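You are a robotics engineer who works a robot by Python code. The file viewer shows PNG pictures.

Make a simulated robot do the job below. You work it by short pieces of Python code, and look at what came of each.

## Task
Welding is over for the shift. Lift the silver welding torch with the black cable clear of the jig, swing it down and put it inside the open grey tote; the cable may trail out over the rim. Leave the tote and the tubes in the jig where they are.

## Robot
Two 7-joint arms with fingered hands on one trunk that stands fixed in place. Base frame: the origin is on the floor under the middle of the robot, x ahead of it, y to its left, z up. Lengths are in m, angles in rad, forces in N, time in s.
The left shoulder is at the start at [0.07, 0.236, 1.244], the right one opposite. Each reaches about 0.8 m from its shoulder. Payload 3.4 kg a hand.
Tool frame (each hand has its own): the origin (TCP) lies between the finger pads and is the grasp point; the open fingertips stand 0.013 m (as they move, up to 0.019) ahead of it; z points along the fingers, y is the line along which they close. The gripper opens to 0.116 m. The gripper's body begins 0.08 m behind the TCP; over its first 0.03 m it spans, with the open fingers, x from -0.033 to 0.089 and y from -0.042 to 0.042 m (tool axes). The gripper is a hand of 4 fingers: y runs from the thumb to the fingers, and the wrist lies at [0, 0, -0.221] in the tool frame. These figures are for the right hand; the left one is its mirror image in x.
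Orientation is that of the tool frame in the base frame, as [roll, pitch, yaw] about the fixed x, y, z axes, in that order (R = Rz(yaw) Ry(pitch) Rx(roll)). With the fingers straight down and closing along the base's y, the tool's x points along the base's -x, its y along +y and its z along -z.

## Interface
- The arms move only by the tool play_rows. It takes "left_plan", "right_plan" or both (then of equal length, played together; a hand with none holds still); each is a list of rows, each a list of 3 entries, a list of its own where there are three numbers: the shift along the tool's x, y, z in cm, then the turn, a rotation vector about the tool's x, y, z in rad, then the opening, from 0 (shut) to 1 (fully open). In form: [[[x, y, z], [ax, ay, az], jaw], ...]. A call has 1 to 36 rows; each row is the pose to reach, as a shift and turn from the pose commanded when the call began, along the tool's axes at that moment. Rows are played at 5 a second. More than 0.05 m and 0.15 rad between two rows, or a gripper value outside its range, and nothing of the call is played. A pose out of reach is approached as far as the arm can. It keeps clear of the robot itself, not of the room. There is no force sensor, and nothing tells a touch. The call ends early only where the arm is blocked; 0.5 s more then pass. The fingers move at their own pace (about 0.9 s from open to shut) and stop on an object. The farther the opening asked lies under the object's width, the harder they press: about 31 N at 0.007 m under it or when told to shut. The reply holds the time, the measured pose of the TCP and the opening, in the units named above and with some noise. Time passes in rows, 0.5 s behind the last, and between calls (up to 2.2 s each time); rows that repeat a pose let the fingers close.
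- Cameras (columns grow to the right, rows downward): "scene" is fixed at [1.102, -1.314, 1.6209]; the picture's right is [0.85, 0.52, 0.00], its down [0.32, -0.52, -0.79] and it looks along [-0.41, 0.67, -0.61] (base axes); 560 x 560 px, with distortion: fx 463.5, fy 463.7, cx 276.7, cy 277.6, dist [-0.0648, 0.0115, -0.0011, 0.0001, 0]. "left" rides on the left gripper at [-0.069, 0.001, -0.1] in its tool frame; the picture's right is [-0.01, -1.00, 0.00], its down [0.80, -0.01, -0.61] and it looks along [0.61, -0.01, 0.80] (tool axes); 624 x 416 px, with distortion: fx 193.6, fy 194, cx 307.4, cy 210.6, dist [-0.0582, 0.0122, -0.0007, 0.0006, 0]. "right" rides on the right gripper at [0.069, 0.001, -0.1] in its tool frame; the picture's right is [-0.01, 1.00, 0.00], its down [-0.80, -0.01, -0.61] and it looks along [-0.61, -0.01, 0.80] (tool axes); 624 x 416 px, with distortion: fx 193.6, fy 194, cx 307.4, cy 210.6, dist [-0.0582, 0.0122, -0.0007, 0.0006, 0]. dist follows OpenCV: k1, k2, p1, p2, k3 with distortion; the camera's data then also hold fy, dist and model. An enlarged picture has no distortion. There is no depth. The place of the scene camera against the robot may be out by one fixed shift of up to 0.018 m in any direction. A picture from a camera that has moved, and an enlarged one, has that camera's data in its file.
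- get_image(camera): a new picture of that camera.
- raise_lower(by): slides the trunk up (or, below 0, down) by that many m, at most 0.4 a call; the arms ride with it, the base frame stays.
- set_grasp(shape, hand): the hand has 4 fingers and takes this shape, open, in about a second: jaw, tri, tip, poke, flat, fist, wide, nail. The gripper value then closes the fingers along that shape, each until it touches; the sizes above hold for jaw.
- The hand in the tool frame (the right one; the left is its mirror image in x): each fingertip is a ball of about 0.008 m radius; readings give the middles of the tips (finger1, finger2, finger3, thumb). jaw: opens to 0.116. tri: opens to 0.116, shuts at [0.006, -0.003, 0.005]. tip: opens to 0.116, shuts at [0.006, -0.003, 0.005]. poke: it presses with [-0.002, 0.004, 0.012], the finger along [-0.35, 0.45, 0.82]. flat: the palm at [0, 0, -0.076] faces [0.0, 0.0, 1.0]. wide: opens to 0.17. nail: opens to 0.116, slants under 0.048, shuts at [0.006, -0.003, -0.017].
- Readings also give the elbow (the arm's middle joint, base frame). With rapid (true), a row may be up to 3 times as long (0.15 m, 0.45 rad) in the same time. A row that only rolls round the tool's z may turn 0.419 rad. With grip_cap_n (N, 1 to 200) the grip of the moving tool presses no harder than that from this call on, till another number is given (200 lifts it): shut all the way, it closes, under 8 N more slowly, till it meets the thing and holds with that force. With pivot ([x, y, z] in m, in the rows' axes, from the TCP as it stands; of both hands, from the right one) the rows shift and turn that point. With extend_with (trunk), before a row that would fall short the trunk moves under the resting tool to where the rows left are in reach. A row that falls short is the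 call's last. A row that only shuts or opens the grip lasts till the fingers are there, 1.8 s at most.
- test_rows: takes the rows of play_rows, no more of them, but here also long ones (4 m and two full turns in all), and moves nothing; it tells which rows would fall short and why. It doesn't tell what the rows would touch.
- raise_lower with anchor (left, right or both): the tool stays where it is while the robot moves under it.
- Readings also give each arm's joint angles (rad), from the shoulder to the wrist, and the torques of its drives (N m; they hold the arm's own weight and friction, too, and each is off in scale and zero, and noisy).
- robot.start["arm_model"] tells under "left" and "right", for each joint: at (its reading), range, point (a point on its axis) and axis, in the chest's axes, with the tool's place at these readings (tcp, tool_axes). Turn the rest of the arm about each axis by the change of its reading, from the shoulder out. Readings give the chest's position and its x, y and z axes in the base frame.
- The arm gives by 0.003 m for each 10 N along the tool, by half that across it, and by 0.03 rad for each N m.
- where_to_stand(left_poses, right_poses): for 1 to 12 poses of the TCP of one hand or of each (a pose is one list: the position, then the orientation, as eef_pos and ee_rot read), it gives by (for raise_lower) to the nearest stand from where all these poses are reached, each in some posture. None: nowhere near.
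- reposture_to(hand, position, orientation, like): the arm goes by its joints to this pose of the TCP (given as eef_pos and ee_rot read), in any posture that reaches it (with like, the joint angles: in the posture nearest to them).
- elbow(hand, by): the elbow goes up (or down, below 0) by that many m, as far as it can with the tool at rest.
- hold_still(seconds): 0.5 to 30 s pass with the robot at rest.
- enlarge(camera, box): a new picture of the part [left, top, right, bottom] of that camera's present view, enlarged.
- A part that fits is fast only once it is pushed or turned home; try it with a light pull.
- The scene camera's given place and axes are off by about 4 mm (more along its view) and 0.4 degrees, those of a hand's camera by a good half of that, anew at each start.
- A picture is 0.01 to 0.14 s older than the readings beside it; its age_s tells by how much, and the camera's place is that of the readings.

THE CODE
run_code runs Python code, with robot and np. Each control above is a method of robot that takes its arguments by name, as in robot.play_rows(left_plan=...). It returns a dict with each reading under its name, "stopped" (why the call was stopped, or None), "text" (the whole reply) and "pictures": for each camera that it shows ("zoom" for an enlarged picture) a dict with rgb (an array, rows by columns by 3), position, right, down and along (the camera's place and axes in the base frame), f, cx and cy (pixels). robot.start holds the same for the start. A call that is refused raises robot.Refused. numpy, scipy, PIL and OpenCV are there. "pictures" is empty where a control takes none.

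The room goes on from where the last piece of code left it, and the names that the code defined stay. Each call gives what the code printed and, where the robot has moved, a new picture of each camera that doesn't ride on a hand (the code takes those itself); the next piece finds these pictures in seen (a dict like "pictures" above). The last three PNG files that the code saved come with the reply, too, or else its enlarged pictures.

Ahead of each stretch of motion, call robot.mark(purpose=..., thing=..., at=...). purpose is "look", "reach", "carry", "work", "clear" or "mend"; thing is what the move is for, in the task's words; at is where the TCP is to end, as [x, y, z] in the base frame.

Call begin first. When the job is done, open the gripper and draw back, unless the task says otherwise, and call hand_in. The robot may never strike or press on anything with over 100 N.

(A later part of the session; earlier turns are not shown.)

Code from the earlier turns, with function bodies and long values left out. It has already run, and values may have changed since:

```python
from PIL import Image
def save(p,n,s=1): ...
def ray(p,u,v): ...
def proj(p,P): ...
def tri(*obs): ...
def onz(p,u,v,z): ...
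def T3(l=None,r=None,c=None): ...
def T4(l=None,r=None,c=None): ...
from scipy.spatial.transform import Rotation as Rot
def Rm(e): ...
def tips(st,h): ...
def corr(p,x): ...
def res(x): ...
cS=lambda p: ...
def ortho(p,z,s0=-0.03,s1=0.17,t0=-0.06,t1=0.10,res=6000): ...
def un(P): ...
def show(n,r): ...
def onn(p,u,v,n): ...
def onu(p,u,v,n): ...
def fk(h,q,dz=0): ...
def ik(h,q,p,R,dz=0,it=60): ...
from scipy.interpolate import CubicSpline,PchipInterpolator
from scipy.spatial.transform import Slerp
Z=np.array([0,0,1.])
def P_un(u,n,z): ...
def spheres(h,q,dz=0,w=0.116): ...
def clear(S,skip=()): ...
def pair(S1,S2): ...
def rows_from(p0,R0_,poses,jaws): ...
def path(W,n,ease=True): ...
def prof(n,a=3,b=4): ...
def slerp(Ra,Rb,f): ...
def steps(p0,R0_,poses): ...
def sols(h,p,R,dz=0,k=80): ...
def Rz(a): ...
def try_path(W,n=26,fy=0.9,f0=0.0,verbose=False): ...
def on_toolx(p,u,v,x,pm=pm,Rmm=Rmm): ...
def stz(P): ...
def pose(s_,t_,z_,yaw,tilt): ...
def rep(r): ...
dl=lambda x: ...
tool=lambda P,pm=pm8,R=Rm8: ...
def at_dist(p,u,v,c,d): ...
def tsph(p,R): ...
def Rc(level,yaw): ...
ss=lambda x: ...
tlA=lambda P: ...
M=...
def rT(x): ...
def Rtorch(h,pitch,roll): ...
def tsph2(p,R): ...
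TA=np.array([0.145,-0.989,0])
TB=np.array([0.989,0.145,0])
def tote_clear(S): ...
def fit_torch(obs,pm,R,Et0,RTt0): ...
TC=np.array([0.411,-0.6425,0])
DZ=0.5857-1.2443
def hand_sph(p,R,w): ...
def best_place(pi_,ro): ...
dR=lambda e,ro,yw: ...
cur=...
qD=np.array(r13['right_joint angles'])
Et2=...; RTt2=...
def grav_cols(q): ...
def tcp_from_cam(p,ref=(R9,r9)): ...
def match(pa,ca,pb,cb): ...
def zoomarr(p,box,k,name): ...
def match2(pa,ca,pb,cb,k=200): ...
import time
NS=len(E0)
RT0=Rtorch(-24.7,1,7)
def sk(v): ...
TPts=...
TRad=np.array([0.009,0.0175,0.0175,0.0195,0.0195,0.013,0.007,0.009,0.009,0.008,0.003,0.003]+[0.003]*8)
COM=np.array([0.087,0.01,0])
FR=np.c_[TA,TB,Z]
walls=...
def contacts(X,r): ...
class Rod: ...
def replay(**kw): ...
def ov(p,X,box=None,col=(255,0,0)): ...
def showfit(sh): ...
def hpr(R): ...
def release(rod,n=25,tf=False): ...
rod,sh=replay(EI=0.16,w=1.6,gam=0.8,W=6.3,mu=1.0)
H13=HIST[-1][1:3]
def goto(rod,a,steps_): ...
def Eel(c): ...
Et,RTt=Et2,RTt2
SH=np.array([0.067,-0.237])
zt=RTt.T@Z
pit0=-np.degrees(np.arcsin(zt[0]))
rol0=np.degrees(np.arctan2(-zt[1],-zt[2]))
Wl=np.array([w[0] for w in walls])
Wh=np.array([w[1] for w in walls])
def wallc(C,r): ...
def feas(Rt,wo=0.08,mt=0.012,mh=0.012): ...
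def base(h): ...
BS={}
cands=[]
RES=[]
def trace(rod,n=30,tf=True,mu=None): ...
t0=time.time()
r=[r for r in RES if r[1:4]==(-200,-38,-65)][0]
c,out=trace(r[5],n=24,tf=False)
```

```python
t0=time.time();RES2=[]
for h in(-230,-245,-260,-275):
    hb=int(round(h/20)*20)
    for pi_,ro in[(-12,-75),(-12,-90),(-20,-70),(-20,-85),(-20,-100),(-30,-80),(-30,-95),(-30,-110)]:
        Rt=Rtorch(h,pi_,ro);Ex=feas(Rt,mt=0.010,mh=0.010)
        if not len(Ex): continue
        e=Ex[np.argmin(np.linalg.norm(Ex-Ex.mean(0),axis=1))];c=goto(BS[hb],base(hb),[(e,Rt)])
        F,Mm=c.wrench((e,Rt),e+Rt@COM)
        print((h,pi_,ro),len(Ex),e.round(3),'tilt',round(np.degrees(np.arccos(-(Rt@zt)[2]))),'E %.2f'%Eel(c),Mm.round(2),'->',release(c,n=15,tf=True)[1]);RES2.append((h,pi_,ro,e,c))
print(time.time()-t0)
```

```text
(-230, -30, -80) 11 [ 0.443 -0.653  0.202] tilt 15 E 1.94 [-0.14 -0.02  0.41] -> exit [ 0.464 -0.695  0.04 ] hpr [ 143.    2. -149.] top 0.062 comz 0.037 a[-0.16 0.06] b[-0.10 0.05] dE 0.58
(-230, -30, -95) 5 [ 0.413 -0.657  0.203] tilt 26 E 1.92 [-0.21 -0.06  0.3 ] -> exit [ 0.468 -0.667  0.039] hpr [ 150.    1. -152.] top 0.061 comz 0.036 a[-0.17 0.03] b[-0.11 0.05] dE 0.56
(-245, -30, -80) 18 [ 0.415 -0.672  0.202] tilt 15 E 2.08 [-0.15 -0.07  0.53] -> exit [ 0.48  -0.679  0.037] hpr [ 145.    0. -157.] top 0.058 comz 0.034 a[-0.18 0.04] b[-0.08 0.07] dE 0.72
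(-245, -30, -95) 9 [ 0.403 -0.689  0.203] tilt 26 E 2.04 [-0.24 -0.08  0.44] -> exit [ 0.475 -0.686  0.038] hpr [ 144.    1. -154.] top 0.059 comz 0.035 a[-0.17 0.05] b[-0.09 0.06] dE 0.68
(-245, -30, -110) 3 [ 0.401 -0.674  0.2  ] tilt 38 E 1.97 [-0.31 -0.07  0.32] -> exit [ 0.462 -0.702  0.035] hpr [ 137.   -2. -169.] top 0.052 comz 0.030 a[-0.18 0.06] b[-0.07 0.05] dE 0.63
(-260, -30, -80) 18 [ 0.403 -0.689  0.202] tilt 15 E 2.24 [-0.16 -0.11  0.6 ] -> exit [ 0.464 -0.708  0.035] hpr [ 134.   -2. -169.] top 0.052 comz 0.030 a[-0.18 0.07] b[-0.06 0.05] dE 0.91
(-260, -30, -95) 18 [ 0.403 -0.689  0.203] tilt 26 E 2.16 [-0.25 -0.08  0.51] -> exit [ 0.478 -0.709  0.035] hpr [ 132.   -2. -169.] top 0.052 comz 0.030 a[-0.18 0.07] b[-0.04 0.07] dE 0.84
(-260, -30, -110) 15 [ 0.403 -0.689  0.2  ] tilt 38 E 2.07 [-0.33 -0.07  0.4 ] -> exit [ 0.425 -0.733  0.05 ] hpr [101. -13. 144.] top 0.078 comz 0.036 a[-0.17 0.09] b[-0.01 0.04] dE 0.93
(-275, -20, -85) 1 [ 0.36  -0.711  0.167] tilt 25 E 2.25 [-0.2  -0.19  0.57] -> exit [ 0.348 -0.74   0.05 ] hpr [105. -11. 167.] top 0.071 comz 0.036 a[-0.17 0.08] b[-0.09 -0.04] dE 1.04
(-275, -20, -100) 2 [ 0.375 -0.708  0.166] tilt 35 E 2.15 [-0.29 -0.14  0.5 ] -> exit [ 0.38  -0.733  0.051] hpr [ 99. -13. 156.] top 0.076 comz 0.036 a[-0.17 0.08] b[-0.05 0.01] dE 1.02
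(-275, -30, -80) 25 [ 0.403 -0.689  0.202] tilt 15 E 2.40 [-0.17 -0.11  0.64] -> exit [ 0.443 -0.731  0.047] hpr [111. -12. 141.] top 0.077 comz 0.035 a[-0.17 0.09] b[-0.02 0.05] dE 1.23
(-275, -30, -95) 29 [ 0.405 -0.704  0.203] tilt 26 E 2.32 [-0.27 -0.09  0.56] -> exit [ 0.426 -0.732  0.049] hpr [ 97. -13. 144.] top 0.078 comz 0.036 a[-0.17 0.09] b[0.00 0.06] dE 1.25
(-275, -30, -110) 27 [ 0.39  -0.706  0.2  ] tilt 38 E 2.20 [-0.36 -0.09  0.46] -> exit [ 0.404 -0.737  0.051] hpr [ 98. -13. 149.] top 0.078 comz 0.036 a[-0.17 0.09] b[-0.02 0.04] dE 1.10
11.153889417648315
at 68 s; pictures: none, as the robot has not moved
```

```python
SP=np.array([0.072,0,0])
def ev_pt(s,Q,hold,jac=True):
    if hold is None or len(hold)==2: return Rod.ev0(s,Q,hold,jac)
    out=Rod.ev0(s,Q,None,jac);e,X,o,Pp=s.geo(Q);oo=Q[-1]@RT0@SP;kk=np.sqrt(np.array(hold[2]));r=kk*(X[-1]+oo-hold[0])
    if not jac: return out+0.5*r@r
    J=np.zeros((3,NS+1,3));J[:,:NS]=(-sk(e)).transpose(1,0,2);J[:,NS]=-sk(oo)[0];J=kk[:,None]*J.reshape(3,-1)
    return out[0]+0.5*r@r,out[1]+J.T@r,out[2]+J.T@J
if not hasattr(Rod,'ev0'): Rod.ev0=Rod.ev
Rod.ev=ev_pt
shd=np.array([-0.65,0.76,0]);shd/=np.linalg.norm(shd)
def Tl(deg,d=shd): return Rot.from_rotvec(np.cross(Z,d)*np.radians(deg)).as_matrix()
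def Rhand(h,tilt=8): return Tl(tilt)@Rtorch(h,pit0,rol0)@RTt.T
def tpose(p,R): return p+R@Et,R@RTt
def guided(rod,hold0,p_start,p_end,n=8,verbose=True):
    c=rod.copy()
    for f in np.linspace(0,1,n+1):
        tgt=p_start+(p_end-p_start)*f;kk=[500,500,3000]
        for _ in range(3): c.solve((tgt,None,kk),it=8,maxstep=0.05);c.fric(torch=True)
        x,R=c.pose();F=np.array(kk)*(tgt-(x+R@SP))
        if verbose: print('   ',tgt.round(3),hpr(R),'hand force',F.round(1),'end',(x+R@np.array(M['end'])).round(3),'E %.2f'%Eel(c))
    return c
for h,xy,xy2 in[(-235,(0.415,-0.645),(0.405,-0.65)),(-225,(0.43,-0.64),(0.415,-0.645))]:
    R=Rhand(h);Rt=R@RTt;z=0.012-((TPts@Rt.T)[:,2]-TRad).min();p=np.array([xy[0],xy[1],z-(R@Et)[2]]);hold=tpose(p,R)
    hb=int(round(h/20)*20);c=goto(BS[hb],base(hb),[hold]);print(h,p.round(3),hpr(Rt),[x.round(2) for x in c.wrench(hold,p)],tote_clear(tsph2(p,R)))
    ps=hold[0]+Rt@SP
    c2=guided(c,hold,ps,np.array([xy2[0],xy2[1],0.055]));print('  ->',release(c2,n=15,tf=True)[1])
```

```text
-235 [ 0.415 -0.645  0.159] [124. -46. -66.] [array([ 0.08,  1.34, -6.79]), array([-0.25, -0.16,  0.53])] ((0.055, 'noz', '-x'), (0.006, 'wire'))
    [ 0.403 -0.629  0.196] [162. -47. -90.] hand force [-0.6 -0.3  3.9] end [ 0.328 -0.604  0.014] E 1.97
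    [ 0.403 -0.632  0.178] [160. -39. -89.] hand force [-7.6  1.9 -7.2] end [ 0.32  -0.602  0.013] E 1.92
    [ 0.403 -0.635  0.16 ] [159. -32. -89.] hand force [-15.9   4.6 -14.9] end [ 0.319 -0.601  0.012] E 1.87
    [ 0.404 -0.637  0.143] [158. -24. -88.] hand force [-23.1   7.2 -17.6] end [ 0.317 -0.601  0.012] E 1.81
    [ 0.404 -0.64   0.125] [ 164.  -22. -116.] hand force [-24.8  14.5 -29.4] end [ 0.316 -0.599  0.011] E 1.83
    [ 0.404 -0.642  0.108] [ 166.  -22. -146.] hand force [-25.3  23.  -26.6] end [ 0.315 -0.598  0.011] E 1.85
    [ 0.404 -0.645  0.09 ] [ 166.  -21. -162.] hand force [-25.8  25.3 -18.1] end [ 0.31  -0.593  0.012] E 1.80
    [ 0.405 -0.647  0.073] [ 163.  -15. -165.] hand force [-23.3  25.  -10.2] end [ 0.301 -0.586  0.012] E 1.68
    [ 0.405 -0.65   0.055] [ 162.   -8. -164.] hand force [-18.7  20.3  -3.7] end [ 0.289 -0.575  0.013] E 1.56
  -> exit [ 0.506 -0.733  0.035] hpr [ 158.   -2. -168.] top 0.052 comz 0.030 a[-0.08 0.10] b[-0.11 0.08] dE 0.15
-225 [ 0.43  -0.64   0.158] [136. -46. -64.] [array([ 0.17,  1.23, -6.79]), array([-0.21, -0.15,  0.45])] ((0.054, 'noz', '-x'), (0.006, 'wire'))
    [ 0.416 -0.626  0.195] [166. -47. -80.] hand force [-0.6 -0.1  4.2] end [ 0.336 -0.618  0.014] E 1.96
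    [ 0.416 -0.629  0.177] [165. -39. -78.] hand force [-7.7  0.5 -6.1] end [ 0.326 -0.616  0.013] E 1.90
    [ 0.416 -0.631  0.16 ] [165. -32. -76.] hand force [-16.4   1.5 -13.6] end [ 0.324 -0.616  0.012] E 1.84
    [ 0.415 -0.633  0.142] [163. -25. -73.] hand force [-24.2   2.5 -16.2] end [ 0.323 -0.616  0.012] E 1.76
    [ 0.415 -0.636  0.125] [153. -29. -47.] hand force [-26.    1.8 -52.5] end [ 0.323 -0.616  0.01 ] E 1.85
    [ 0.415 -0.638  0.107] [150. -39.  -7.] hand force [-30.7  -3.5 -72.8] end [ 0.323 -0.616  0.009] E 2.24
    [ 0.415 -0.64   0.09 ] [151. -46.  27.] hand force [-33.9  -1.5 -93.9] end [ 0.322 -0.616  0.008] E 2.80
    [ 0.415 -0.643  0.072] [149. -47.  53.] hand force [ -34.4   12.1 -107.4] end [ 0.322 -0.615  0.008] E 3.61
    [ 0.415 -0.645  0.055] [150. -43.  75.] hand force [ -34.8   21.6 -103.5] end [ 0.32  -0.612  0.011] E 4.39
  -> exit [ 0.475 -0.774  0.165] hpr [130. -21. -78.] top 0.173 comz 0.125 a[-0.04 0.14] b[-0.08 0.04] dE 2.33
at 68 s; pictures: none, as the robot has not moved
```

```python
CP_=[((s_,0,0),0.0175) for s_ in np.arange(0.022,0.08,0.007)]+[((s_,0,0),0.0195) for s_ in(0.088,0.094,0.1)]+[((0.118,0,0),0.013),((0.008,0,0),0.011)]+[((s_,0,0),0.0065) for s_ in np.arange(0.13,0.18,0.01)]+[((s_,0.0245,h),0.0105) for s_ in(0.038,0.045,0.052,0.059) for h in(-0.0105,0,0.0105)]+[((0.094,0,0.02),0.006)]
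CPc=np.array([c for c,r in CP_]);CPr=np.array([r for c,r in CP_])
def capsules(w):
    yk=np.interp(w,[0,0.028,0.052,0.07,0.116],[0.041,0.049,0.055,0.0585,0.066]);out=[]
    for x in(-0.019,0.019):
        for sg in(-1,1):
            out+=[((x,sg*(w/2+0.008),0.004),(x,sg*yk,-0.04),0.0085),((x,sg*yk,-0.04),(x,sg*0.028,-0.078),0.0105)]
    out+=[((x,-0.03,-0.092),(x,0.03,-0.092),0.016) for x in(-0.017,0,0.017)]+[((0.072,0,-0.1),(0.04,0,-0.115),0.016),((-0.035,0,-0.11),(-0.05,0,-0.11),0.013),((0,0,-0.12),(0,0,-0.22),0.04)]
    return np.array([o[0] for o in out]),np.array([o[1] for o in out]),np.array([o[2] for o in out])
def hand_contacts(s,Q,hp,hR,w):
    e,X,o,Pp=s.geo(Q);near=np.nonzero((s.seg[:s.nc]>=NS-12))[0]
    oo=np.r_[CPc@(Q[-1]@RT0).T,o[near]];sg=np.r_[np.full(len(CPc),NS),s.seg[near]];C=X[sg]+oo;rr=np.r_[CPr,s.rad[near]]
    a,b,r=capsules(w);a=hp+a@hR.T;b=hp+b@hR.T;ab=b-a
    t=np.clip(np.einsum('ijk,jk->ij',C[:,None]-a,ab)/(ab**2).sum(1),0,1);D=C[:,None]-(a+t[...,None]*ab);d=np.linalg.norm(D,axis=2);pen=rr[:,None]+r-d
    return e,[(sg[i],oo[i],D[i,j]/d[i,j],pen[i,j],j) for i,j in zip(*np.nonzero(pen>0))]
def ev_h(s,Q,hold,jac=True):
    if hold is None or len(hold)==2: return Rod.ev0(s,Q,hold,jac)
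    out=Rod.ev0(s,Q,None,jac);e,cs=hand_contacts(s,Q,*hold);kc=np.sqrt(2500);r=np.array([-kc*c[3] for c in cs])
    if not jac: return out+0.5*r@r
    J=np.zeros((len(cs),NS+1,3))
    for k,(sg,oo,nr,pen,j) in enumerate(cs): J[k,:sg]=np.cross(e[:sg],nr);J[k,sg]=np.cross(oo,nr)
    J=kc*J.reshape(len(cs),3*(NS+1));return out[0]+0.5*r@r,out[1]+J.T@r,out[2]+J.T@J
Rod.ev=ev_h
def fric2(s,mu_t):
    s.fric(torch=True)
    for j in list(s.anch):
        if j>=s.nc: s.anch[j]=(s.anch[j][0],s.anch[j][1]*mu_t/s.mu)
def run_hand(c,traj,mu_t=0.5,verbose=True):
    c=c.copy();Fmax=0
    for i,(p,R,w) in enumerate(traj):
        for _ in range(3): c.solve((p,R,w),it=6,maxstep=0.012);fric2(c,mu_t)
        cs=hand_contacts(c,c.Q,p,R,w)[1];F=sum([2500*k[3]*k[2] for k in cs],np.zeros(3));x,Rt=c.pose();Fmax=max(Fmax,np.linalg.norm(F))
        if verbose: print('  ',p.round(3),round(w,3),hpr(Rt),'com',(x+Rt@COM).round(3),'F',F.round(1),'end',(x+Rt@np.array(M['end'])).round(3),'E %.2f'%Eel(c),sorted({k[4] for k in cs}),tote_clear(hand_sph(p,R,w)))
    return c,Fmax
def make(h,pi_,ro,tipxy,zend,dirend,Rend=None,wl=0.02,n=10):
    Rt=Rtorch(h,pi_,ro);R=Rt@RTt.T;en=np.array([*tipxy,0.016]);e=en-Rt@np.array(M['end']);p=e-R@Et
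    v=p-en;r0=np.linalg.norm(v);el0=np.arcsin(v[2]/r0);az0=np.arctan2(v[1],v[0]);el1=np.arcsin((zend-en[2])/r0);az1=az0+np.radians(dirend)
    Rend=R if Rend is None else Rend;traj=[(p,R,0.0),(p,R,wl/2)]
    for f,Rr in zip(np.arange(1,n+1)/n,slerp(R,Rend,np.arange(1,n+1)/n)):
        el=el0+(el1-el0)*f;az=az0+(az1-az0)*f;traj.append((en+r0*np.array([np.cos(el)*np.cos(az),np.cos(el)*np.sin(az),np.sin(el)]),Rr,wl))
    return (e,Rt),traj
def reach(p,R,zs): return np.linalg.norm(p-0.221*R[:,2]-np.r_[SH,zs]).round(3)
hold,traj=make(-232,-35,-100,(0.335,-0.545),0.05,0)
c=goto(BS[-240],base(-240),[hold]);print([x.round(2) for x in c.wrench(hold,traj[0][0])],reach(*traj[0][:2],0.585),reach(*traj[-1][:2],0.50))
traj+=[(traj[-1][0],traj[-1][1],w) for w in(0.03,0.04,0.05,0.06,0.07,0.08)]
t0=time.time();c2,_=run_hand(c,traj);print(release(c2,n=15,tf=True)[1],time.time()-t0)
```

```text
[array([-0.06,  0.76, -6.95]), array([-0.25, -0.26,  0.3 ])] 0.617 0.665
   [ 0.42  -0.635  0.142] 0.0 [ 136.  -35. -106.] com [ 0.392 -0.632  0.156] F [ 2.5  7.1 -4.3] end [ 0.324 -0.545  0.013] E 1.93 [np.int64(0), np.int64(3), np.int64(4), np.int64(6), np.int64(8)] ((0.047, 'cam', '-x'), (0.131, 'tip'))
   [ 0.42  -0.635  0.142] 0.01 [ 140.  -35. -112.] com [ 0.395 -0.632  0.154] F [-1.9  0.7  2.1] end [ 0.324 -0.545  0.014] E 1.91 [np.int64(0), np.int64(2), np.int64(3), np.int64(4), np.int64(8)] ((0.047, 'cam', '-x'), (0.129, 'tip'))
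   [ 0.425 -0.64   0.135] 0.02 [ 142.  -32. -118.] com [ 0.402 -0.638  0.145] F [-1.7  0.8  2. ] end [ 0.323 -0.544  0.014] E 1.86 [np.int64(0), np.int64(2), np.int64(4)] ((0.046, 'cam', '-x'), (0.119, 'tip'))
   [ 0.43  -0.645  0.127] 0.02 [ 142.  -28. -119.] com [ 0.407 -0.644  0.138] F [-1.6  0.3  2.6] end [ 0.323 -0.545  0.014] E 1.83 [np.int64(0), np.int64(2), np.int64(4)] ((0.045, 'cam', '-x'), (0.111, 'tip'))
   [ 0.435 -0.649  0.118] 0.02 [ 143.  -26. -121.] com [ 0.412 -0.649  0.131] F [-1.5  0.2  2.8] end [ 0.323 -0.545  0.014] E 1.80 [np.int64(0), np.int64(2), np.int64(4)] ((0.045, 'cam', '-x'), (0.102, 'tip'))
   [ 0.439 -0.654  0.109] 0.02 [ 143.  -23. -123.] com [ 0.416 -0.653  0.124] F [-1.4  0.1  3. ] end [ 0.323 -0.545  0.014] E 1.76 [np.int64(0), np.int64(2), np.int64(4)] ((0.046, 'cam', '-x'), (0.093, 'tip'))
   [ 0.442 -0.658  0.1  ] 0.02 [ 143.  -20. -124.] com [ 0.419 -0.657  0.116] F [-1.4  0.   3.2] end [ 0.323 -0.545  0.014] E 1.73 [np.int64(0), np.int64(2)] ((0.048, 'cam', '-x'), (0.084, 'tip'))
   [ 0.446 -0.661  0.09 ] 0.02 [ 143.  -17. -125.] com [ 0.423 -0.661  0.108] F [-1.4 -0.1  3.4] end [ 0.323 -0.545  0.014] E 1.69 [np.int64(0), np.int64(2)] ((0.051, 'cam', '-x'), (0.075, 'tip'))
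   [ 0.449 -0.664  0.081] 0.02 [ 143.  -14. -125.] com [ 0.426 -0.664  0.1  ] F [-1.4 -0.3  3.6] end [ 0.323 -0.546  0.014] E 1.66 [np.int64(0), np.int64(2)] ((0.053, 'cam', '-x'), (0.065, 'tip'))
   [ 0.451 -0.667  0.071] 0.02 [ 144.  -13. -134.] com [ 0.428 -0.669  0.091] F [-0.1  0.7  2.3] end [ 0.324 -0.545  0.014] E 1.62 [np.int64(0), np.int64(2), np.int64(4)] ((0.055, 'cam', '-x'), (0.055, 'tip'))
   [ 0.453 -0.669  0.06 ] 0.02 [ 143.  -11. -139.] com [ 0.428 -0.674  0.082] F [0.1 1.9 3.1] end [ 0.324 -0.544  0.014] E 1.59 [np.int64(0), np.int64(4)] ((0.048, 'wrist', '-y'), (0.045, 'tip'))
   [ 0.455 -0.671  0.05 ] 0.02 [ 144.   -9. -144.] com [ 0.429 -0.676  0.073] F [-0.5  2.1  2.8] end [ 0.323 -0.543  0.014] E 1.55 [np.int64(0), np.int64(4)] ((0.039, 'wrist', '-y'), (0.034, 'tip'))
   [ 0.455 -0.671  0.05 ] 0.03 [ 146.   -7. -150.] com [ 0.429 -0.668  0.062] F [-1.3  3.1  3.2] end [ 0.319 -0.535  0.014] E 1.50 [np.int64(0), np.int64(2), np.int64(4)] ((0.039, 'wrist', '-y'), (0.026, 'tip'))
   [ 0.455 -0.671  0.05 ] 0.04 [ 147.   -5. -152.] com [ 0.429 -0.664  0.054] F [0.1 2.  3.4] end [ 0.316 -0.53   0.014] E 1.47 [np.int64(0), np.int64(2), np.int64(4)] ((0.039, 'wrist', '-y'), (0.023, 'tip'))
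   [ 0.455 -0.671  0.05 ] 0.05 [ 149.   -3. -160.] com [ 0.434 -0.656  0.042] F [1.  3.5 2.6] end [ 0.314 -0.524  0.014] E 1.43 [np.int64(0), np.int64(2), np.int64(4)] ((0.039, 'wrist', '-y'), (0.021, 'tip'))
   [ 0.455 -0.671  0.05 ] 0.06 [ 150.   -2. -168.] com [ 0.435 -0.655  0.03 ] F [0.6 1.8 0.3] end [ 0.314 -0.522  0.014] E 1.37 [np.int64(0), np.int64(4)] ((0.039, 'wrist', '-y'), (0.019, 'tip'))
   [ 0.455 -0.671  0.05 ] 0.07 [ 150.   -2. -168.] com [ 0.434 -0.656  0.03 ] F [0. 0. 0.] end [ 0.315 -0.523  0.014] E 1.37 [] ((0.039, 'wrist', '-y'), (0.016, 'tip'))
   [ 0.455 -0.671  0.05 ] 0.08 [ 150.   -2. -168.] com [ 0.434 -0.656  0.03 ] F [0. 0. 0.] end [ 0.315 -0.523  0.014] E 1.37 [] ((0.039, 'wrist', '-y'), (0.014, 'tip'))
exit [ 0.504 -0.709  0.035] hpr [ 150.   -2. -168.] top 0.052 comz 0.030 a[-0.13 0.08] b[-0.08 0.08] dE -0.00 3.168196678161621
at 68 s; pictures: none, as the robot has not moved
```

```python
def Rh2(h,tow,side_):
    a=np.array([np.cos(np.radians(h)),np.sin(np.radians(h)),0]);b=np.cross(Z,a)
    return Rot.from_rotvec(np.cross(Z,a*tow+b*side_)*np.pi/180).as_matrix()@Rtorch(h,pit0,rol0)@RTt.T
def make2(R,Rend,tipxy,zend,r_end=None,dirend=0,wl=0.02,n=10):
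    Rt=R@RTt;en=np.array([*tipxy,0.016]);e=en-Rt@np.array(M['end']);p=e-R@Et
    v=p-en;r0=np.linalg.norm(v);r1_=r0 if r_end is None else r_end;el0=np.arcsin(v[2]/r0);az0=np.arctan2(v[1],v[0]);el1=np.arcsin((zend-en[2])/r1_);az1=az0+np.radians(dirend)
    traj=[(p,R,0.0),(p,R,wl/2)]
    for f,Rr in zip(np.arange(1,n+1)/n,slerp(R,Rend,np.arange(1,n+1)/n)):
        el=el0+(el1-el0)*f;az=az0+(az1-az0)*f;traj.append((en+(r0+(r1_-r0)*f)*np.array([np.cos(el)*np.cos(az),np.cos(el)*np.sin(az),np.sin(el)]),Rr,wl))
    return (e,Rt),traj
for h,tow,sd_,tip in[(-220,6,22,(0.305,-0.525)),(-225,8,26,(0.31,-0.525))]:
    R=Rh2(h,tow,sd_);hold,traj=make2(R,R,tip,0.05)
    c=goto(BS[-220],base(-220),[hold]);print(hpr(hold[1]),[x.round(2) for x in c.wrench(hold,traj[0][0])],reach(*traj[0][:2],0.585),reach(*traj[0][:2],0.5),reach(*traj[-1][:2],0.50))
    traj+=[(traj[-1][0],traj[-1][1],w) for w in(0.035,0.05,0.065,0.08)]
    c2,_=run_hand(c,traj);print(release(c2,n=15,tf=True)[1])
```

```text
[121. -40. -94.] [array([-0.06,  0.72, -6.93]), array([-0.28, -0.24,  0.34])] 0.538 0.508 0.6
   [ 0.376 -0.612  0.152] 0.0 [ 129.  -40. -101.] com [ 0.349 -0.603  0.166] F [ 6.6  8.  -9. ] end [ 0.298 -0.522  0.013] E 1.99 [np.int64(0), np.int64(3), np.int64(4), np.int64(6), np.int64(8)] ((0.033, 'kn', '-x'), (0.141, 'tip'))
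   [ 0.376 -0.612  0.152] 0.01 [ 134.  -40. -108.] com [ 0.352 -0.604  0.164] F [-2.   1.5  1.7] end [ 0.298 -0.523  0.013] E 1.96 [np.int64(0), np.int64(2), np.int64(3), np.int64(4), np.int64(8)] ((0.031, 'kn', '-x'), (0.139, 'tip'))
   [ 0.382 -0.62   0.144] 0.02 [ 138.  -39. -121.] com [ 0.355 -0.611  0.159] F [ 2.8 -1.7 -7.4] end [ 0.298 -0.522  0.013] E 1.93 [np.int64(3), np.int64(8)] ((0.031, 'cam', '-x'), (0.129, 'tip'))
   [ 0.387 -0.626  0.136] 0.02 [ 137.  -33. -119.] com [ 0.363 -0.619  0.149] F [-2.1  0.6  1.2] end [ 0.297 -0.52   0.013] E 1.88 [np.int64(2), np.int64(4)] ((0.026, 'cam', '-x'), (0.121, 'tip'))
   [ 0.392 -0.632  0.126] 0.02 [ 136.  -29. -118.] com [ 0.368 -0.625  0.14 ] F [-1.8  1.3  2.1] end [ 0.295 -0.52   0.013] E 1.84 [np.int64(0), np.int64(2), np.int64(4)] ((0.021, 'cam', '-x'), (0.111, 'tip'))
   [ 0.397 -0.638  0.117] 0.02 [ 137.  -26. -120.] com [ 0.373 -0.631  0.131] F [-1.7  1.   2.5] end [ 0.295 -0.52   0.014] E 1.81 [np.int64(0), np.int64(2), np.int64(4)] ((0.018, 'cam', '-x'), (0.102, 'tip'))
   [ 0.401 -0.643  0.106] 0.02 [ 137.  -23. -123.] com [ 0.377 -0.637  0.123] F [-1.7  0.9  2.7] end [ 0.295 -0.519  0.014] E 1.77 [np.int64(0), np.int64(2), np.int64(4)] ((0.017, 'cam', '-x'), (0.091, 'tip'))
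   [ 0.404 -0.648  0.096] 0.02 [ 137.  -19. -125.] com [ 0.38  -0.642  0.114] F [-1.6  0.8  3. ] end [ 0.295 -0.519  0.014] E 1.72 [np.int64(0), np.int64(2), np.int64(4)] ((0.019, 'cam', '-x'), (0.081, 'tip'))
   [ 0.408 -0.651  0.085] 0.02 [ 138.  -16. -127.] com [ 0.384 -0.647  0.104] F [-1.4  0.5  3.4] end [ 0.295 -0.52   0.014] E 1.68 [np.int64(0), np.int64(2), np.int64(4)] ((0.022, 'cam', '-x'), (0.07, 'tip'))
   [ 0.41  -0.655  0.073] 0.02 [ 138.  -13. -130.] com [ 0.387 -0.651  0.094] F [-1.2  0.3  3.6] end [ 0.294 -0.52   0.014] E 1.63 [np.int64(0), np.int64(2), np.int64(4)] ((0.024, 'cam', '-x'), (0.058, 'tip'))
   [ 0.413 -0.658  0.062] 0.02 [ 138.  -10. -132.] com [ 0.39  -0.655  0.084] F [-1.1  0.1  3.8] end [ 0.294 -0.52   0.014] E 1.59 [np.int64(0), np.int64(2), np.int64(4)] ((0.026, 'cam', '-x'), (0.047, 'tip'))
   [ 0.414 -0.66   0.05 ] 0.02 [ 139.   -7. -134.] com [ 0.393 -0.658  0.074] F [-0.9 -0.   4. ] end [ 0.294 -0.52   0.014] E 1.54 [np.int64(0), np.int64(2), np.int64(4)] ((0.027, 'cam', '-x'), (0.035, 'tip'))
   [ 0.414 -0.66   0.05 ] 0.035 [ 140.   -4. -133.] com [ 0.397 -0.658  0.065] F [-0.5  0.3  4. ] end [ 0.294 -0.519  0.014] E 1.49 [np.int64(0), np.int64(2), np.int64(4)] ((0.027, 'cam', '-x'), (0.026, 'tip'))
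   [ 0.414 -0.66   0.05 ] 0.05 [ 145.   -0. -144.] com [ 0.411 -0.656  0.047] F [ 3.6 -0.3  0.2] end [ 0.298 -0.52   0.014] E 1.42 [np.int64(2), np.int64(4)] ((0.027, 'cam', '-x'), (0.023, 'tip'))
   [ 0.414 -0.66   0.05 ] 0.065 [ 147.    1. -154.] com [ 0.413 -0.656  0.035] F [0. 0. 0.] end [ 0.297 -0.52   0.014] E 1.37 [] ((0.027, 'cam', '-x'), (0.02, 'tip'))
   [ 0.414 -0.66   0.05 ] 0.08 [ 147.    1. -154.] com [ 0.413 -0.656  0.035] F [0. 0. 0.] end [ 0.297 -0.52   0.014] E 1.36 [] ((0.027, 'cam', '-x'), (0.017, 'tip'))
exit [ 0.481 -0.711  0.038] hpr [ 147.    1. -154.] top 0.059 comz 0.035 a[-0.14 0.08] b[-0.10 0.06] dE -0.00
[ 112.  -41. -100.] [array([-0.16,  0.71, -7.02]), array([-0.33, -0.25,  0.36])] 0.533 0.502 0.598
   [ 0.363 -0.622  0.154] 0.0 [ 119.  -41. -109.] com [ 0.336 -0.611  0.166] F [ 9.9  9.1 -8.7] end [ 0.306 -0.52   0.013] E 2.03 [np.int64(0), np.int64(4), np.int64(6), np.int64(8)] ((0.015, 'kn', '-x'), (0.142, 'tip'))
   [ 0.363 -0.622  0.154] 0.01 [ 125.  -42. -118.] com [ 0.338 -0.611  0.165] F [ 1.9  1.6 -3.9] end [ 0.307 -0.52   0.013] E 1.98 [np.int64(2), np.int64(3), np.int64(4), np.int64(8)] ((0.014, 'kn', '-x'), (0.139, 'tip'))
   [ 0.367 -0.63   0.146] 0.02 [ 129.  -43. -130.] com [ 0.337 -0.615  0.161] F [ 15.9  -6.5 -46.6] end [ 0.306 -0.518  0.013] E 1.95 [np.int64(3), np.int64(8), np.int64(9)] ((0.016, 'kn', '-x'), (0.129, 'tip'))
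   [ 0.371 -0.638  0.137] 0.02 [ 130.  -42. -139.] com [ 0.338 -0.619  0.155] F [ 37.4 -10.6 -87.8] end [ 0.305 -0.514  0.012] E 1.94 [np.int64(3), np.int64(8), np.int64(9), np.int64(13)] ((0.014, 'cam', '-x'), (0.12, 'tip'))
   [ 0.375 -0.645  0.128] 0.02 [ 131.  -40. -150.] com [ 0.341 -0.626  0.145] F [ 13.2  -1.6 -32. ] end [ 0.303 -0.51   0.012] E 1.89 [np.int64(3), np.int64(6), np.int64(8), np.int64(9)] ((0.006, 'cam', '-x'), (0.111, 'tip'))
   [ 0.379 -0.652  0.118] 0.02 [ 132.  -40. -162.] com [ 0.343 -0.631  0.136] F [ 14.4  -2.2 -36.6] end [ 0.302 -0.507  0.013] E 1.87 [np.int64(3), np.int64(6), np.int64(8), np.int64(9)] ((-0.002, 'cam', '-x'), (0.101, 'tip'))
   [ 0.382 -0.658  0.108] 0.02 [ 132.  -37. -166.] com [ 0.346 -0.637  0.126] F [ 3.   0.4 -7.1] end [ 0.301 -0.504  0.013] E 1.81 [np.int64(6), np.int64(8)] ((-0.006, 'cam', '-x'), (0.091, 'tip'))
   [ 0.385 -0.663  0.097] 0.02 [ 128.  -31. -167.] com [ 0.346 -0.647  0.113] F [ 2.2  1.4 -0. ] end [ 0.302 -0.504  0.013] E 1.75 [np.int64(1), np.int64(12)] ((-0.005, 'cam', '-x'), (0.08, 'tip'))
   [ 0.388 -0.668  0.086] 0.02 [ 128.  -27. -172.] com [ 0.351 -0.653  0.099] F [0.4 2.  2.6] end [ 0.302 -0.502  0.014] E 1.68 [np.int64(1), np.int64(4)] ((-0.003, 'cam', '-x'), (0.069, 'tip'))
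   [ 0.39  -0.672  0.074] 0.02 [ 129.  -20. -164.] com [ 0.357 -0.657  0.087] F [0.5 2.  2.8] end [ 0.302 -0.502  0.014] E 1.63 [np.int64(4)] ((-0.002, 'cam', '-x'), (0.057, 'tip'))
   [ 0.391 -0.675  0.062] 0.02 [ 129.  -14. -158.] com [ 0.362 -0.66   0.074] F [-0.1  1.2  3.8] end [ 0.301 -0.502  0.014] E 1.57 [np.int64(0), np.int64(2), np.int64(4)] ((-0.0, 'cam', '-x'), (0.045, 'tip'))
   [ 0.393 -0.677  0.05 ] 0.02 [ 129.  -12. -164.] com [ 0.364 -0.663  0.064] F [-0.2  1.5  3.7] end [ 0.301 -0.502  0.014] E 1.52 [np.int64(0), np.int64(2), np.int64(4)] ((0.0, 'cam', '-x'), (0.033, 'tip'))
   [ 0.393 -0.677  0.05 ] 0.035 [ 131.  -10. -167.] com [ 0.369 -0.662  0.057] F [-0.2  1.6  3.8] end [ 0.302 -0.501  0.014] E 1.48 [np.int64(0), np.int64(2), np.int64(4)] ((0.0, 'cam', '-x'), (0.024, 'tip'))
   [ 0.393 -0.677  0.05 ] 0.05 [ 135.   -4. -166.] com [ 0.382 -0.658  0.038] F [1.3 1.6 0.5] end [ 0.301 -0.5    0.014] E 1.39 [np.int64(0), np.int64(2), np.int64(4)] ((0.0, 'cam', '-x'), (0.02, 'tip'))
   [ 0.393 -0.677  0.05 ] 0.065 [ 134.   -2. -168.] com [ 0.38  -0.662  0.03 ] F [0.5 0.5 0.1] end [ 0.302 -0.501  0.014] E 1.35 [np.int64(0), np.int64(4)] ((0.0, 'cam', '-x'), (0.017, 'tip'))
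   [ 0.393 -0.677  0.05 ] 0.08 [ 133.   -2. -169.] com [ 0.379 -0.663  0.03 ] F [0. 0. 0.] end [ 0.302 -0.501  0.014] E 1.35 [] ((0.0, 'cam', '-x'), (0.014, 'tip'))
exit [ 0.432 -0.732  0.035] hpr [ 133.   -2. -169.] top 0.052 comz 0.030 a[-0.16 0.09] b[-0.09 0.02] dE 0.00
at 68 s; pictures: none, as the robot has not moved
```

```python
Ra=Rh2(-215,6,22);Rb=Rh2(-215,14,18);TIP=(0.312,-0.522)
hold,traj=make2(Ra,Rb,TIP,0.05,r_end=0.172)
print(hpr(hold[1]),traj[0][0].round(3),traj[-1][0].round(3),[reach(t[0],t[1],0.50) for t in traj],min(tote_clear(hand_sph(*t))[0] for t in traj))
traj+=[(traj[-1][0],traj[-1][1],w) for w in(0.035,0.05,0.065,0.08)]
# the turn
HV2=traj[0][0]+[0,0,0.093];n=26
Rs_=cur[1]
def turn_path(n):
    f=prof(n,3,4);out=[]
    Rm_=Rh2(-150,6,10)
    sp=Slerp([0,0.5,1],Rot.from_matrix([Rs_,Rm_,Ra]))
    Pp=PchipInterpolator([0,0.14,0.32,0.6,1],np.array([cur[0],[0.445,-0.612,0.125],[0.447,-0.607,0.205],[0.44,-0.605,0.24],HV2]))
    g=np.clip((f-0.02)/0.98,0,1)
    return [(Pp(x),sp(y).as_matrix()) for x,y in zip(f,g)]
posT=turn_path(n);print(steps(*cur,posT))
q=qD.copy();c=rod.copy();hp=H13
for i,(p,R) in enumerate(posT):
    q,e=ik('right',q,p,R,DZ);S=spheres('right',q,DZ,w=0.01)
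    hn=tpose(p,R)
    if i>=2: c.move(hp,hn,n=2);hp=hn
    Xc=c.geo(c.Q)[3][:c.nc];Xc=Xc[np.linalg.norm(Xc-hn[0],axis=1)>0.03]
    print(i,p.round(3),hpr(R@RTt),round(e,3),tote_clear(tsph2(p,R)),tote_clear(S)[0],'cable',pair(S,[(x,0.007,'c') for x in Xc])[:2],c.wrench(hp,p)[1].round(1),q.round(1))
rowsT=rows_from(*cur,posT,[0]*n);print(robot.test_rows(right_plan=rowsT)['text'])
cT=c
```

```text
[126. -40. -94.] [ 0.39  -0.603  0.152] [ 0.429 -0.643  0.05 ] [np.float64(0.514), np.float64(0.514), np.float64(0.521), np.float64(0.528), np.float64(0.535), np.float64(0.541), np.float64(0.547), np.float64(0.552), np.float64(0.557), np.float64(0.562), np.float64(0.566), np.float64(0.57)] (0.028, 'cam', '-x')
(np.float64(0.02361832542178243), 0.11184327934539227)
0 [ 0.441 -0.615  0.053] [-81. -14. -37.] 0.0 ((0.031, 'wire', '-y'), (-0.002, 'wire')) (0.027, 'wrist', '+y') cable (-0.014, 'box') [3.  2.3 0.3] [ 0.3  1.1 -1.   1.  -2.5  0.4  0.5]
1 [ 0.442 -0.614  0.068] [-82. -16. -37.] 0.0 ((0.031, 'wire', '-y'), (0.008, 'wire')) (0.04, 'wrist', '+y') cable (0.001, 'box') [2.9 2.3 0.4] [ 0.3  1.1 -1.   1.1 -2.4  0.4  0.5]
2 [ 0.443 -0.613  0.09 ] [-87. -19. -38.] 0.0 ((0.033, 'wire', '-y'), (0.019, 'wire')) (0.056, 'fing', '+x') cable (0.001, 'box') [4.1 1.7 0. ] [ 0.4  1.2 -1.   1.1 -2.3  0.5  0.4]
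3 [ 0.445 -0.612  0.114] [-93. -23. -40.] 0.0 ((0.038, 'wire', '-y'), (0.03, 'wire')) (0.052, 'fing', '+x') cable (0.003, 'box') [ 1.8  0.4 -0.1] [ 0.4  1.2 -1.   1.2 -2.1  0.6  0.4]
4 [ 0.445 -0.611  0.136] [-98. -27. -42.] 0.0 ((0.045, 'wire', '-y'), (0.04, 'wire')) (0.049, 'fing', '+x') cable (0.004, 'box') [ 0.9 -0.1  0.2] [ 0.4  1.3 -0.9  1.2 -2.   0.8  0.4]
5 [ 0.446 -0.61   0.159] [-104.  -30.  -45.] 0.0 ((0.055, 'wire', '-y'), (0.052, 'wire')) (0.051, 'fing', '+x') cable (0.004, 'box') [ 0.7 -0.2  0.3] [ 0.5  1.3 -0.9  1.2 -1.9  0.9  0.4]
6 [ 0.447 -0.609  0.181] [-111.  -34.  -48.] 0.0 ((0.066, 'noz', '-y'), (0.063, 'wire')) (0.06, 'tip', '+x') cable (0.004, 'box') [ 0.8 -0.1  0.2] [ 0.5  1.3 -0.9  1.2 -1.8  1.   0.4]
7 [ 0.447 -0.607  0.198] [-118.  -37.  -52.] 0.0 ((0.079, 'noz', '-y'), (0.071, 'wire')) (0.06, 'tip', '+x') cable (0.004, 'box') [ 0.8 -0.2  0.1] [ 0.6  1.3 -0.8  1.1 -1.8  1.1  0.4]
8 [ 0.447 -0.607  0.208] [-125.  -39.  -57.] 0.0 ((0.088, 'block', '+x'), (0.074, 'wire')) (0.063, 'tip', '+x') cable (0.004, 'box') [ 0.8 -0.2  0. ] [ 0.6  1.2 -0.8  1.1 -1.8  1.2  0.4]
9 [ 0.447 -0.606  0.216] [-133.  -41.  -62.] 0.0 ((0.085, 'noz', '-x'), (0.076, 'wire')) (0.066, 'tip', '+x') cable (0.004, 'box') [ 0.7 -0.2 -0.1] [ 0.7  1.2 -0.8  1.  -1.7  1.3  0.4]
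10 [ 0.446 -0.606  0.224] [-142.  -42.  -67.] 0.0 ((0.077, 'noz', '-x'), (0.078, 'wire')) (0.07, 'tip', '+x') cable (0.004, 'box') [ 0.6 -0.3 -0.2] [ 0.8  1.2 -0.8  0.8 -1.7  1.4  0.4]
11 [ 0.445 -0.606  0.23 ] [-150.  -43.  -73.] 0.0 ((0.068, 'noz', '-x'), (0.08, 'wire')) (0.074, 'tip', '+x') cable (0.004, 'box') [ 0.5 -0.3 -0.2] [ 0.8  1.1 -0.8  0.7 -1.7  1.5  0.4]
12 [ 0.443 -0.605  0.235] [-159.  -43.  -78.] 0.0 ((0.06, 'noz', '-x'), (0.082, 'wire')) (0.077, 'tip', '+x') cable (0.004, 'box') [ 0.4 -0.3 -0.2] [ 0.9  1.  -0.8  0.5 -1.7  1.5  0.4]
13 [ 0.442 -0.605  0.238] [-166.  -44.  -80.] 0.0 ((0.055, 'noz', '-x'), (0.085, 'wire')) (0.081, 'tip', '+x') cable (0.004, 'box') [ 0.3 -0.3 -0.2] [ 0.9  1.1 -0.8  0.6 -1.7  1.5  0.5]
14 [ 0.44  -0.605  0.24 ] [-173.  -44.  -81.] 0.0 ((0.051, 'noz', '-x'), (0.086, 'wire')) (0.084, 'tip', '+x') cable (0.004, 'box') [ 0.2 -0.3 -0.1] [ 0.9  1.1 -0.7  0.6 -1.7  1.5  0.6]
15 [ 0.438 -0.605  0.241] [-179.  -44.  -83.] 0.0 ((0.048, 'noz', '-x'), (0.086, 'wire')) (0.087, 'tip', '+x') cable (0.004, 'box') [ 0.1 -0.3 -0.1] [ 0.8  1.1 -0.7  0.7 -1.6  1.5  0.7]
16 [ 0.435 -0.604  0.242] [174. -44. -85.] 0.0 ((0.045, 'noz', '-x'), (0.087, 'wire')) (0.091, 'tip', '+x') cable (0.004, 'box') [ 0.  -0.3 -0. ] [ 0.8  1.2 -0.7  0.7 -1.6  1.5  0.8]
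17 [ 0.431 -0.604  0.243] [167. -44. -86.] 0.0 ((0.043, 'noz', '-x'), (0.087, 'wire')) (0.096, 'tip', '+x') cable (0.004, 'box') [-0.1 -0.3  0. ] [ 0.7  1.2 -0.7  0.8 -1.5  1.4  0.9]
18 [ 0.426 -0.604  0.243] [160. -44. -88.] 0.0 ((0.042, 'noz', '-x'), (0.088, 'wire')) (0.101, 'tip', '+x') cable (0.004, 'box') [-0.1 -0.2  0.1] [ 0.6  1.3 -0.6  0.8 -1.4  1.4  1. ]
19 [ 0.42  -0.604  0.244] [154. -43. -89.] 0.0 ((0.04, 'noz', '-x'), (0.089, 'wire')) (0.106, 'tip', '+x') cable (0.004, 'box') [-0.2 -0.2  0.1] [ 0.5  1.3 -0.6  0.9 -1.4  1.3  1.1]
20 [ 0.414 -0.604  0.245] [147. -43. -90.] 0.0 ((0.04, 'noz', '-x'), (0.09, 'wire')) (0.111, 'tip', '+x') cable (0.004, 'box') [-0.2 -0.2  0.2] [ 0.4  1.4 -0.6  1.  -1.3  1.3  1.2]
21 [ 0.407 -0.603  0.245] [140. -42. -92.] 0.0 ((0.04, 'noz', '-x'), (0.092, 'wire')) (0.113, 'fing', '-x') cable (0.004, 'box') [-0.2 -0.2  0.2] [ 0.3  1.4 -0.6  1.  -1.2  1.2  1.3]
22 [ 0.4   -0.603  0.245] [134. -41. -93.] 0.0 ((0.041, 'noz', '-x'), (0.093, 'wire')) (0.106, 'fing', '-x') cable (0.004, 'box') [-0.3 -0.2  0.3] [ 0.2  1.5 -0.6  1.1 -1.   1.1  1.4]
23 [ 0.395 -0.603  0.245] [130. -41. -93.] 0.0 ((0.042, 'noz', '-x'), (0.094, 'wire')) (0.101, 'fing', '-x') cable (0.004, 'box') [-0.3 -0.2  0.3] [ 0.2  1.6 -0.6  1.2 -0.9  1.   1.4]
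24 [ 0.392 -0.603  0.245] [127. -41. -94.] 0.0 ((0.042, 'noz', '-x'), (0.094, 'wire')) (0.098, 'fing', '-x') cable (0.004, 'box') [-0.3 -0.2  0.3] [ 0.1  1.6 -0.7  1.2 -0.9  1.   1.4]
25 [ 0.39  -0.603  0.245] [126. -40. -94.] 0.0 ((0.041, 'noz', '+y'), (0.095, 'wire')) (0.097, 'fing', '-x') cable (0.004, 'box') [-0.3 -0.2  0.3] [ 0.1  1.6 -0.7  1.2 -0.9  1.   1.4]
every row is in reach
right fingertips at the last pose, as now bent (base frame): [[0.379, -0.585, 0.246], [0.405, -0.614, 0.252], [0.4, -0.623, 0.243], [0.372, -0.597, 0.243]]
at 68 s; pictures: scene
```

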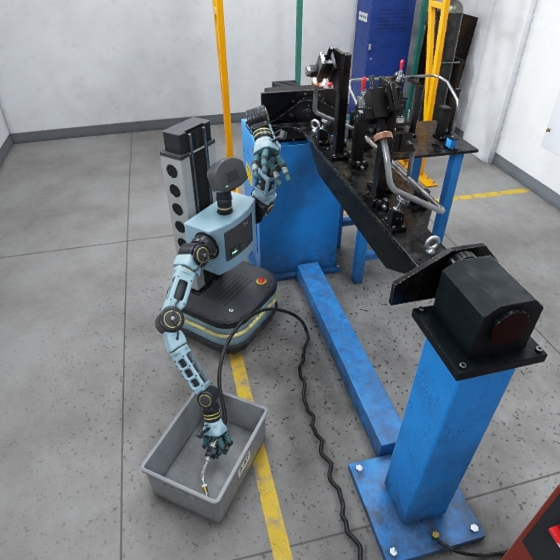

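```python
import io,contextlib
t0=time.time()
for kw,mt in[(dict(EI=0.16,w=1.6,gam=0.8,W=6.3,mu=1.0),0.5),(dict(EI=0.2,w=1.0,gam=1.1,W=5.0,mu=0.7),0.3),(dict(EI=0.16,w=2.4,gam=0.5,W=6.0,mu=0.7),0.8),(dict(EI=0.13,w=1.6,gam=1.3,W=7.0,mu=1.0),0.5)]:
    with contextlib.redirect_stdout(io.StringIO()): c,_=replay(**kw)
    hp=H13
    for p,R in posT[2::2]+[posT[-1],traj[0][:2]]:
        hn=tpose(p,R);c.move(hp,hn,n=2);hp=hn
    Mm=c.wrench(hp,traj[0][0])[1].round(2)
    c2,Fm=run_hand(c,traj,mu_t=mt,verbose=False);print(kw,mt,Mm,'Fmax %.0f'%Fm,release(c2,n=10,tf=True)[1],round(time.time()-t0))
```

```text
{'EI': 0.16, 'w': 1.6, 'gam': 0.8, 'W': 6.3, 'mu': 1.0} 0.5 [-0.25 -0.23  0.3 ] Fmax 9 exit [ 0.501 -0.694  0.035] hpr [ 152.   -2. -168.] top 0.052 comz 0.030 a[-0.14 0.06] b[-0.09 0.08] dE -0.00 11
{'EI': 0.2, 'w': 1.0, 'gam': 1.1, 'W': 5.0, 'mu': 0.7} 0.3 [-0.25 -0.3   0.25] Fmax 9 exit [ 0.493 -0.709  0.037] hpr [ 146.   -0. -160.] top 0.056 comz 0.033 a[-0.14 0.07] b[-0.08 0.07] dE 0.00 22
{'EI': 0.16, 'w': 2.4, 'gam': 0.5, 'W': 6.0, 'mu': 0.7} 0.8 [-0.27 -0.17  0.36] Fmax 12 exit [ 0.503 -0.706  0.035] hpr [ 152.   -2. -168.] top 0.052 comz 0.030 a[-0.13 0.07] b[-0.09 0.08] dE 0.00 33
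{'EI': 0.13, 'w': 1.6, 'gam': 1.3, 'W': 7.0, 'mu': 1.0} 0.5 [-0.27 -0.2   0.24] Fmax 6 exit [ 0.493 -0.691  0.036] hpr [ 152.   -0. -161.] top 0.056 comz 0.033 a[-0.14 0.06] b[-0.10 0.07] dE -0.00 43
at 68 s; pictures: none, as the robot has not moved
```

```python
robot.mark(purpose='mend',thing='silver welding torch',at=HV2.round(3).tolist())
r14=robot.play_rows(right_plan=rowsT);cur=posT[-1];rep(r14)
pmE=np.array(r14['right_eef_pos']);RmE=Rm(r14['right_ee_rot'])
print(cur[0].round(4),(pmE-cur[0]).round(4),'moment',(Rot.from_matrix(RmE@cur[1].T).as_rotvec()/0.03).round(2))
R15=robot.get_image(camera='right')['pictures']['right'];save(R15,'r1.png',1.5)
ZS22=cS(robot.enlarge(camera='scene',box=[130,320,330,520])['pictures']['zoom'])
ZL18=robot.enlarge(camera='left',box=[210,110,390,245])['pictures']['zoom']
Xc=cT.geo(cT.Q)[1]
Image.fromarray(ov(ZS22,Xc)).resize((1120,1120),Image.LANCZOS).save('zs.png');Image.fromarray(ov(ZL18,Xc)).resize((1248,828),Image.LANCZOS).save('zl.png')
```

```text
time_s: 73.3
right_eef_pos: [0.3923, -0.6023, 0.2442]
right_ee_rot: [2.76, 0.126, 2.556]
right_grip_width: 0.02
right_fingertips: [[0.0187, 0.0015, -0.0017], [-0.0188, -0.0032, -0.0072], [-0.0186, -0.0122, 0.0015], [0.0185, -0.0076, -0.0007]]
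right_joint angles: [0.037, 1.634, -0.599, 1.197, -0.831, 0.953, 1.424]
right_joint torques: [5.97, 17.74, 5.04, -4.16, 1.7, -0.07, 0.68]
right_elbow: [0.0945, -0.5098, 0.5857]
right joints allow a turn about the tool's z of: [1.571, -4.363]
trunk travel left (down, up): [-0.091, 0.849]
stopped None stz [ 0.2817 -0.6923  0.2442]
[ 0.3904 -0.603   0.2452] [ 0.0019  0.0007 -0.001 ] moment [-0.22 -0.31  0.47]
at 73 s; pictures: scene, r1.png, zs.png, zl.png
```

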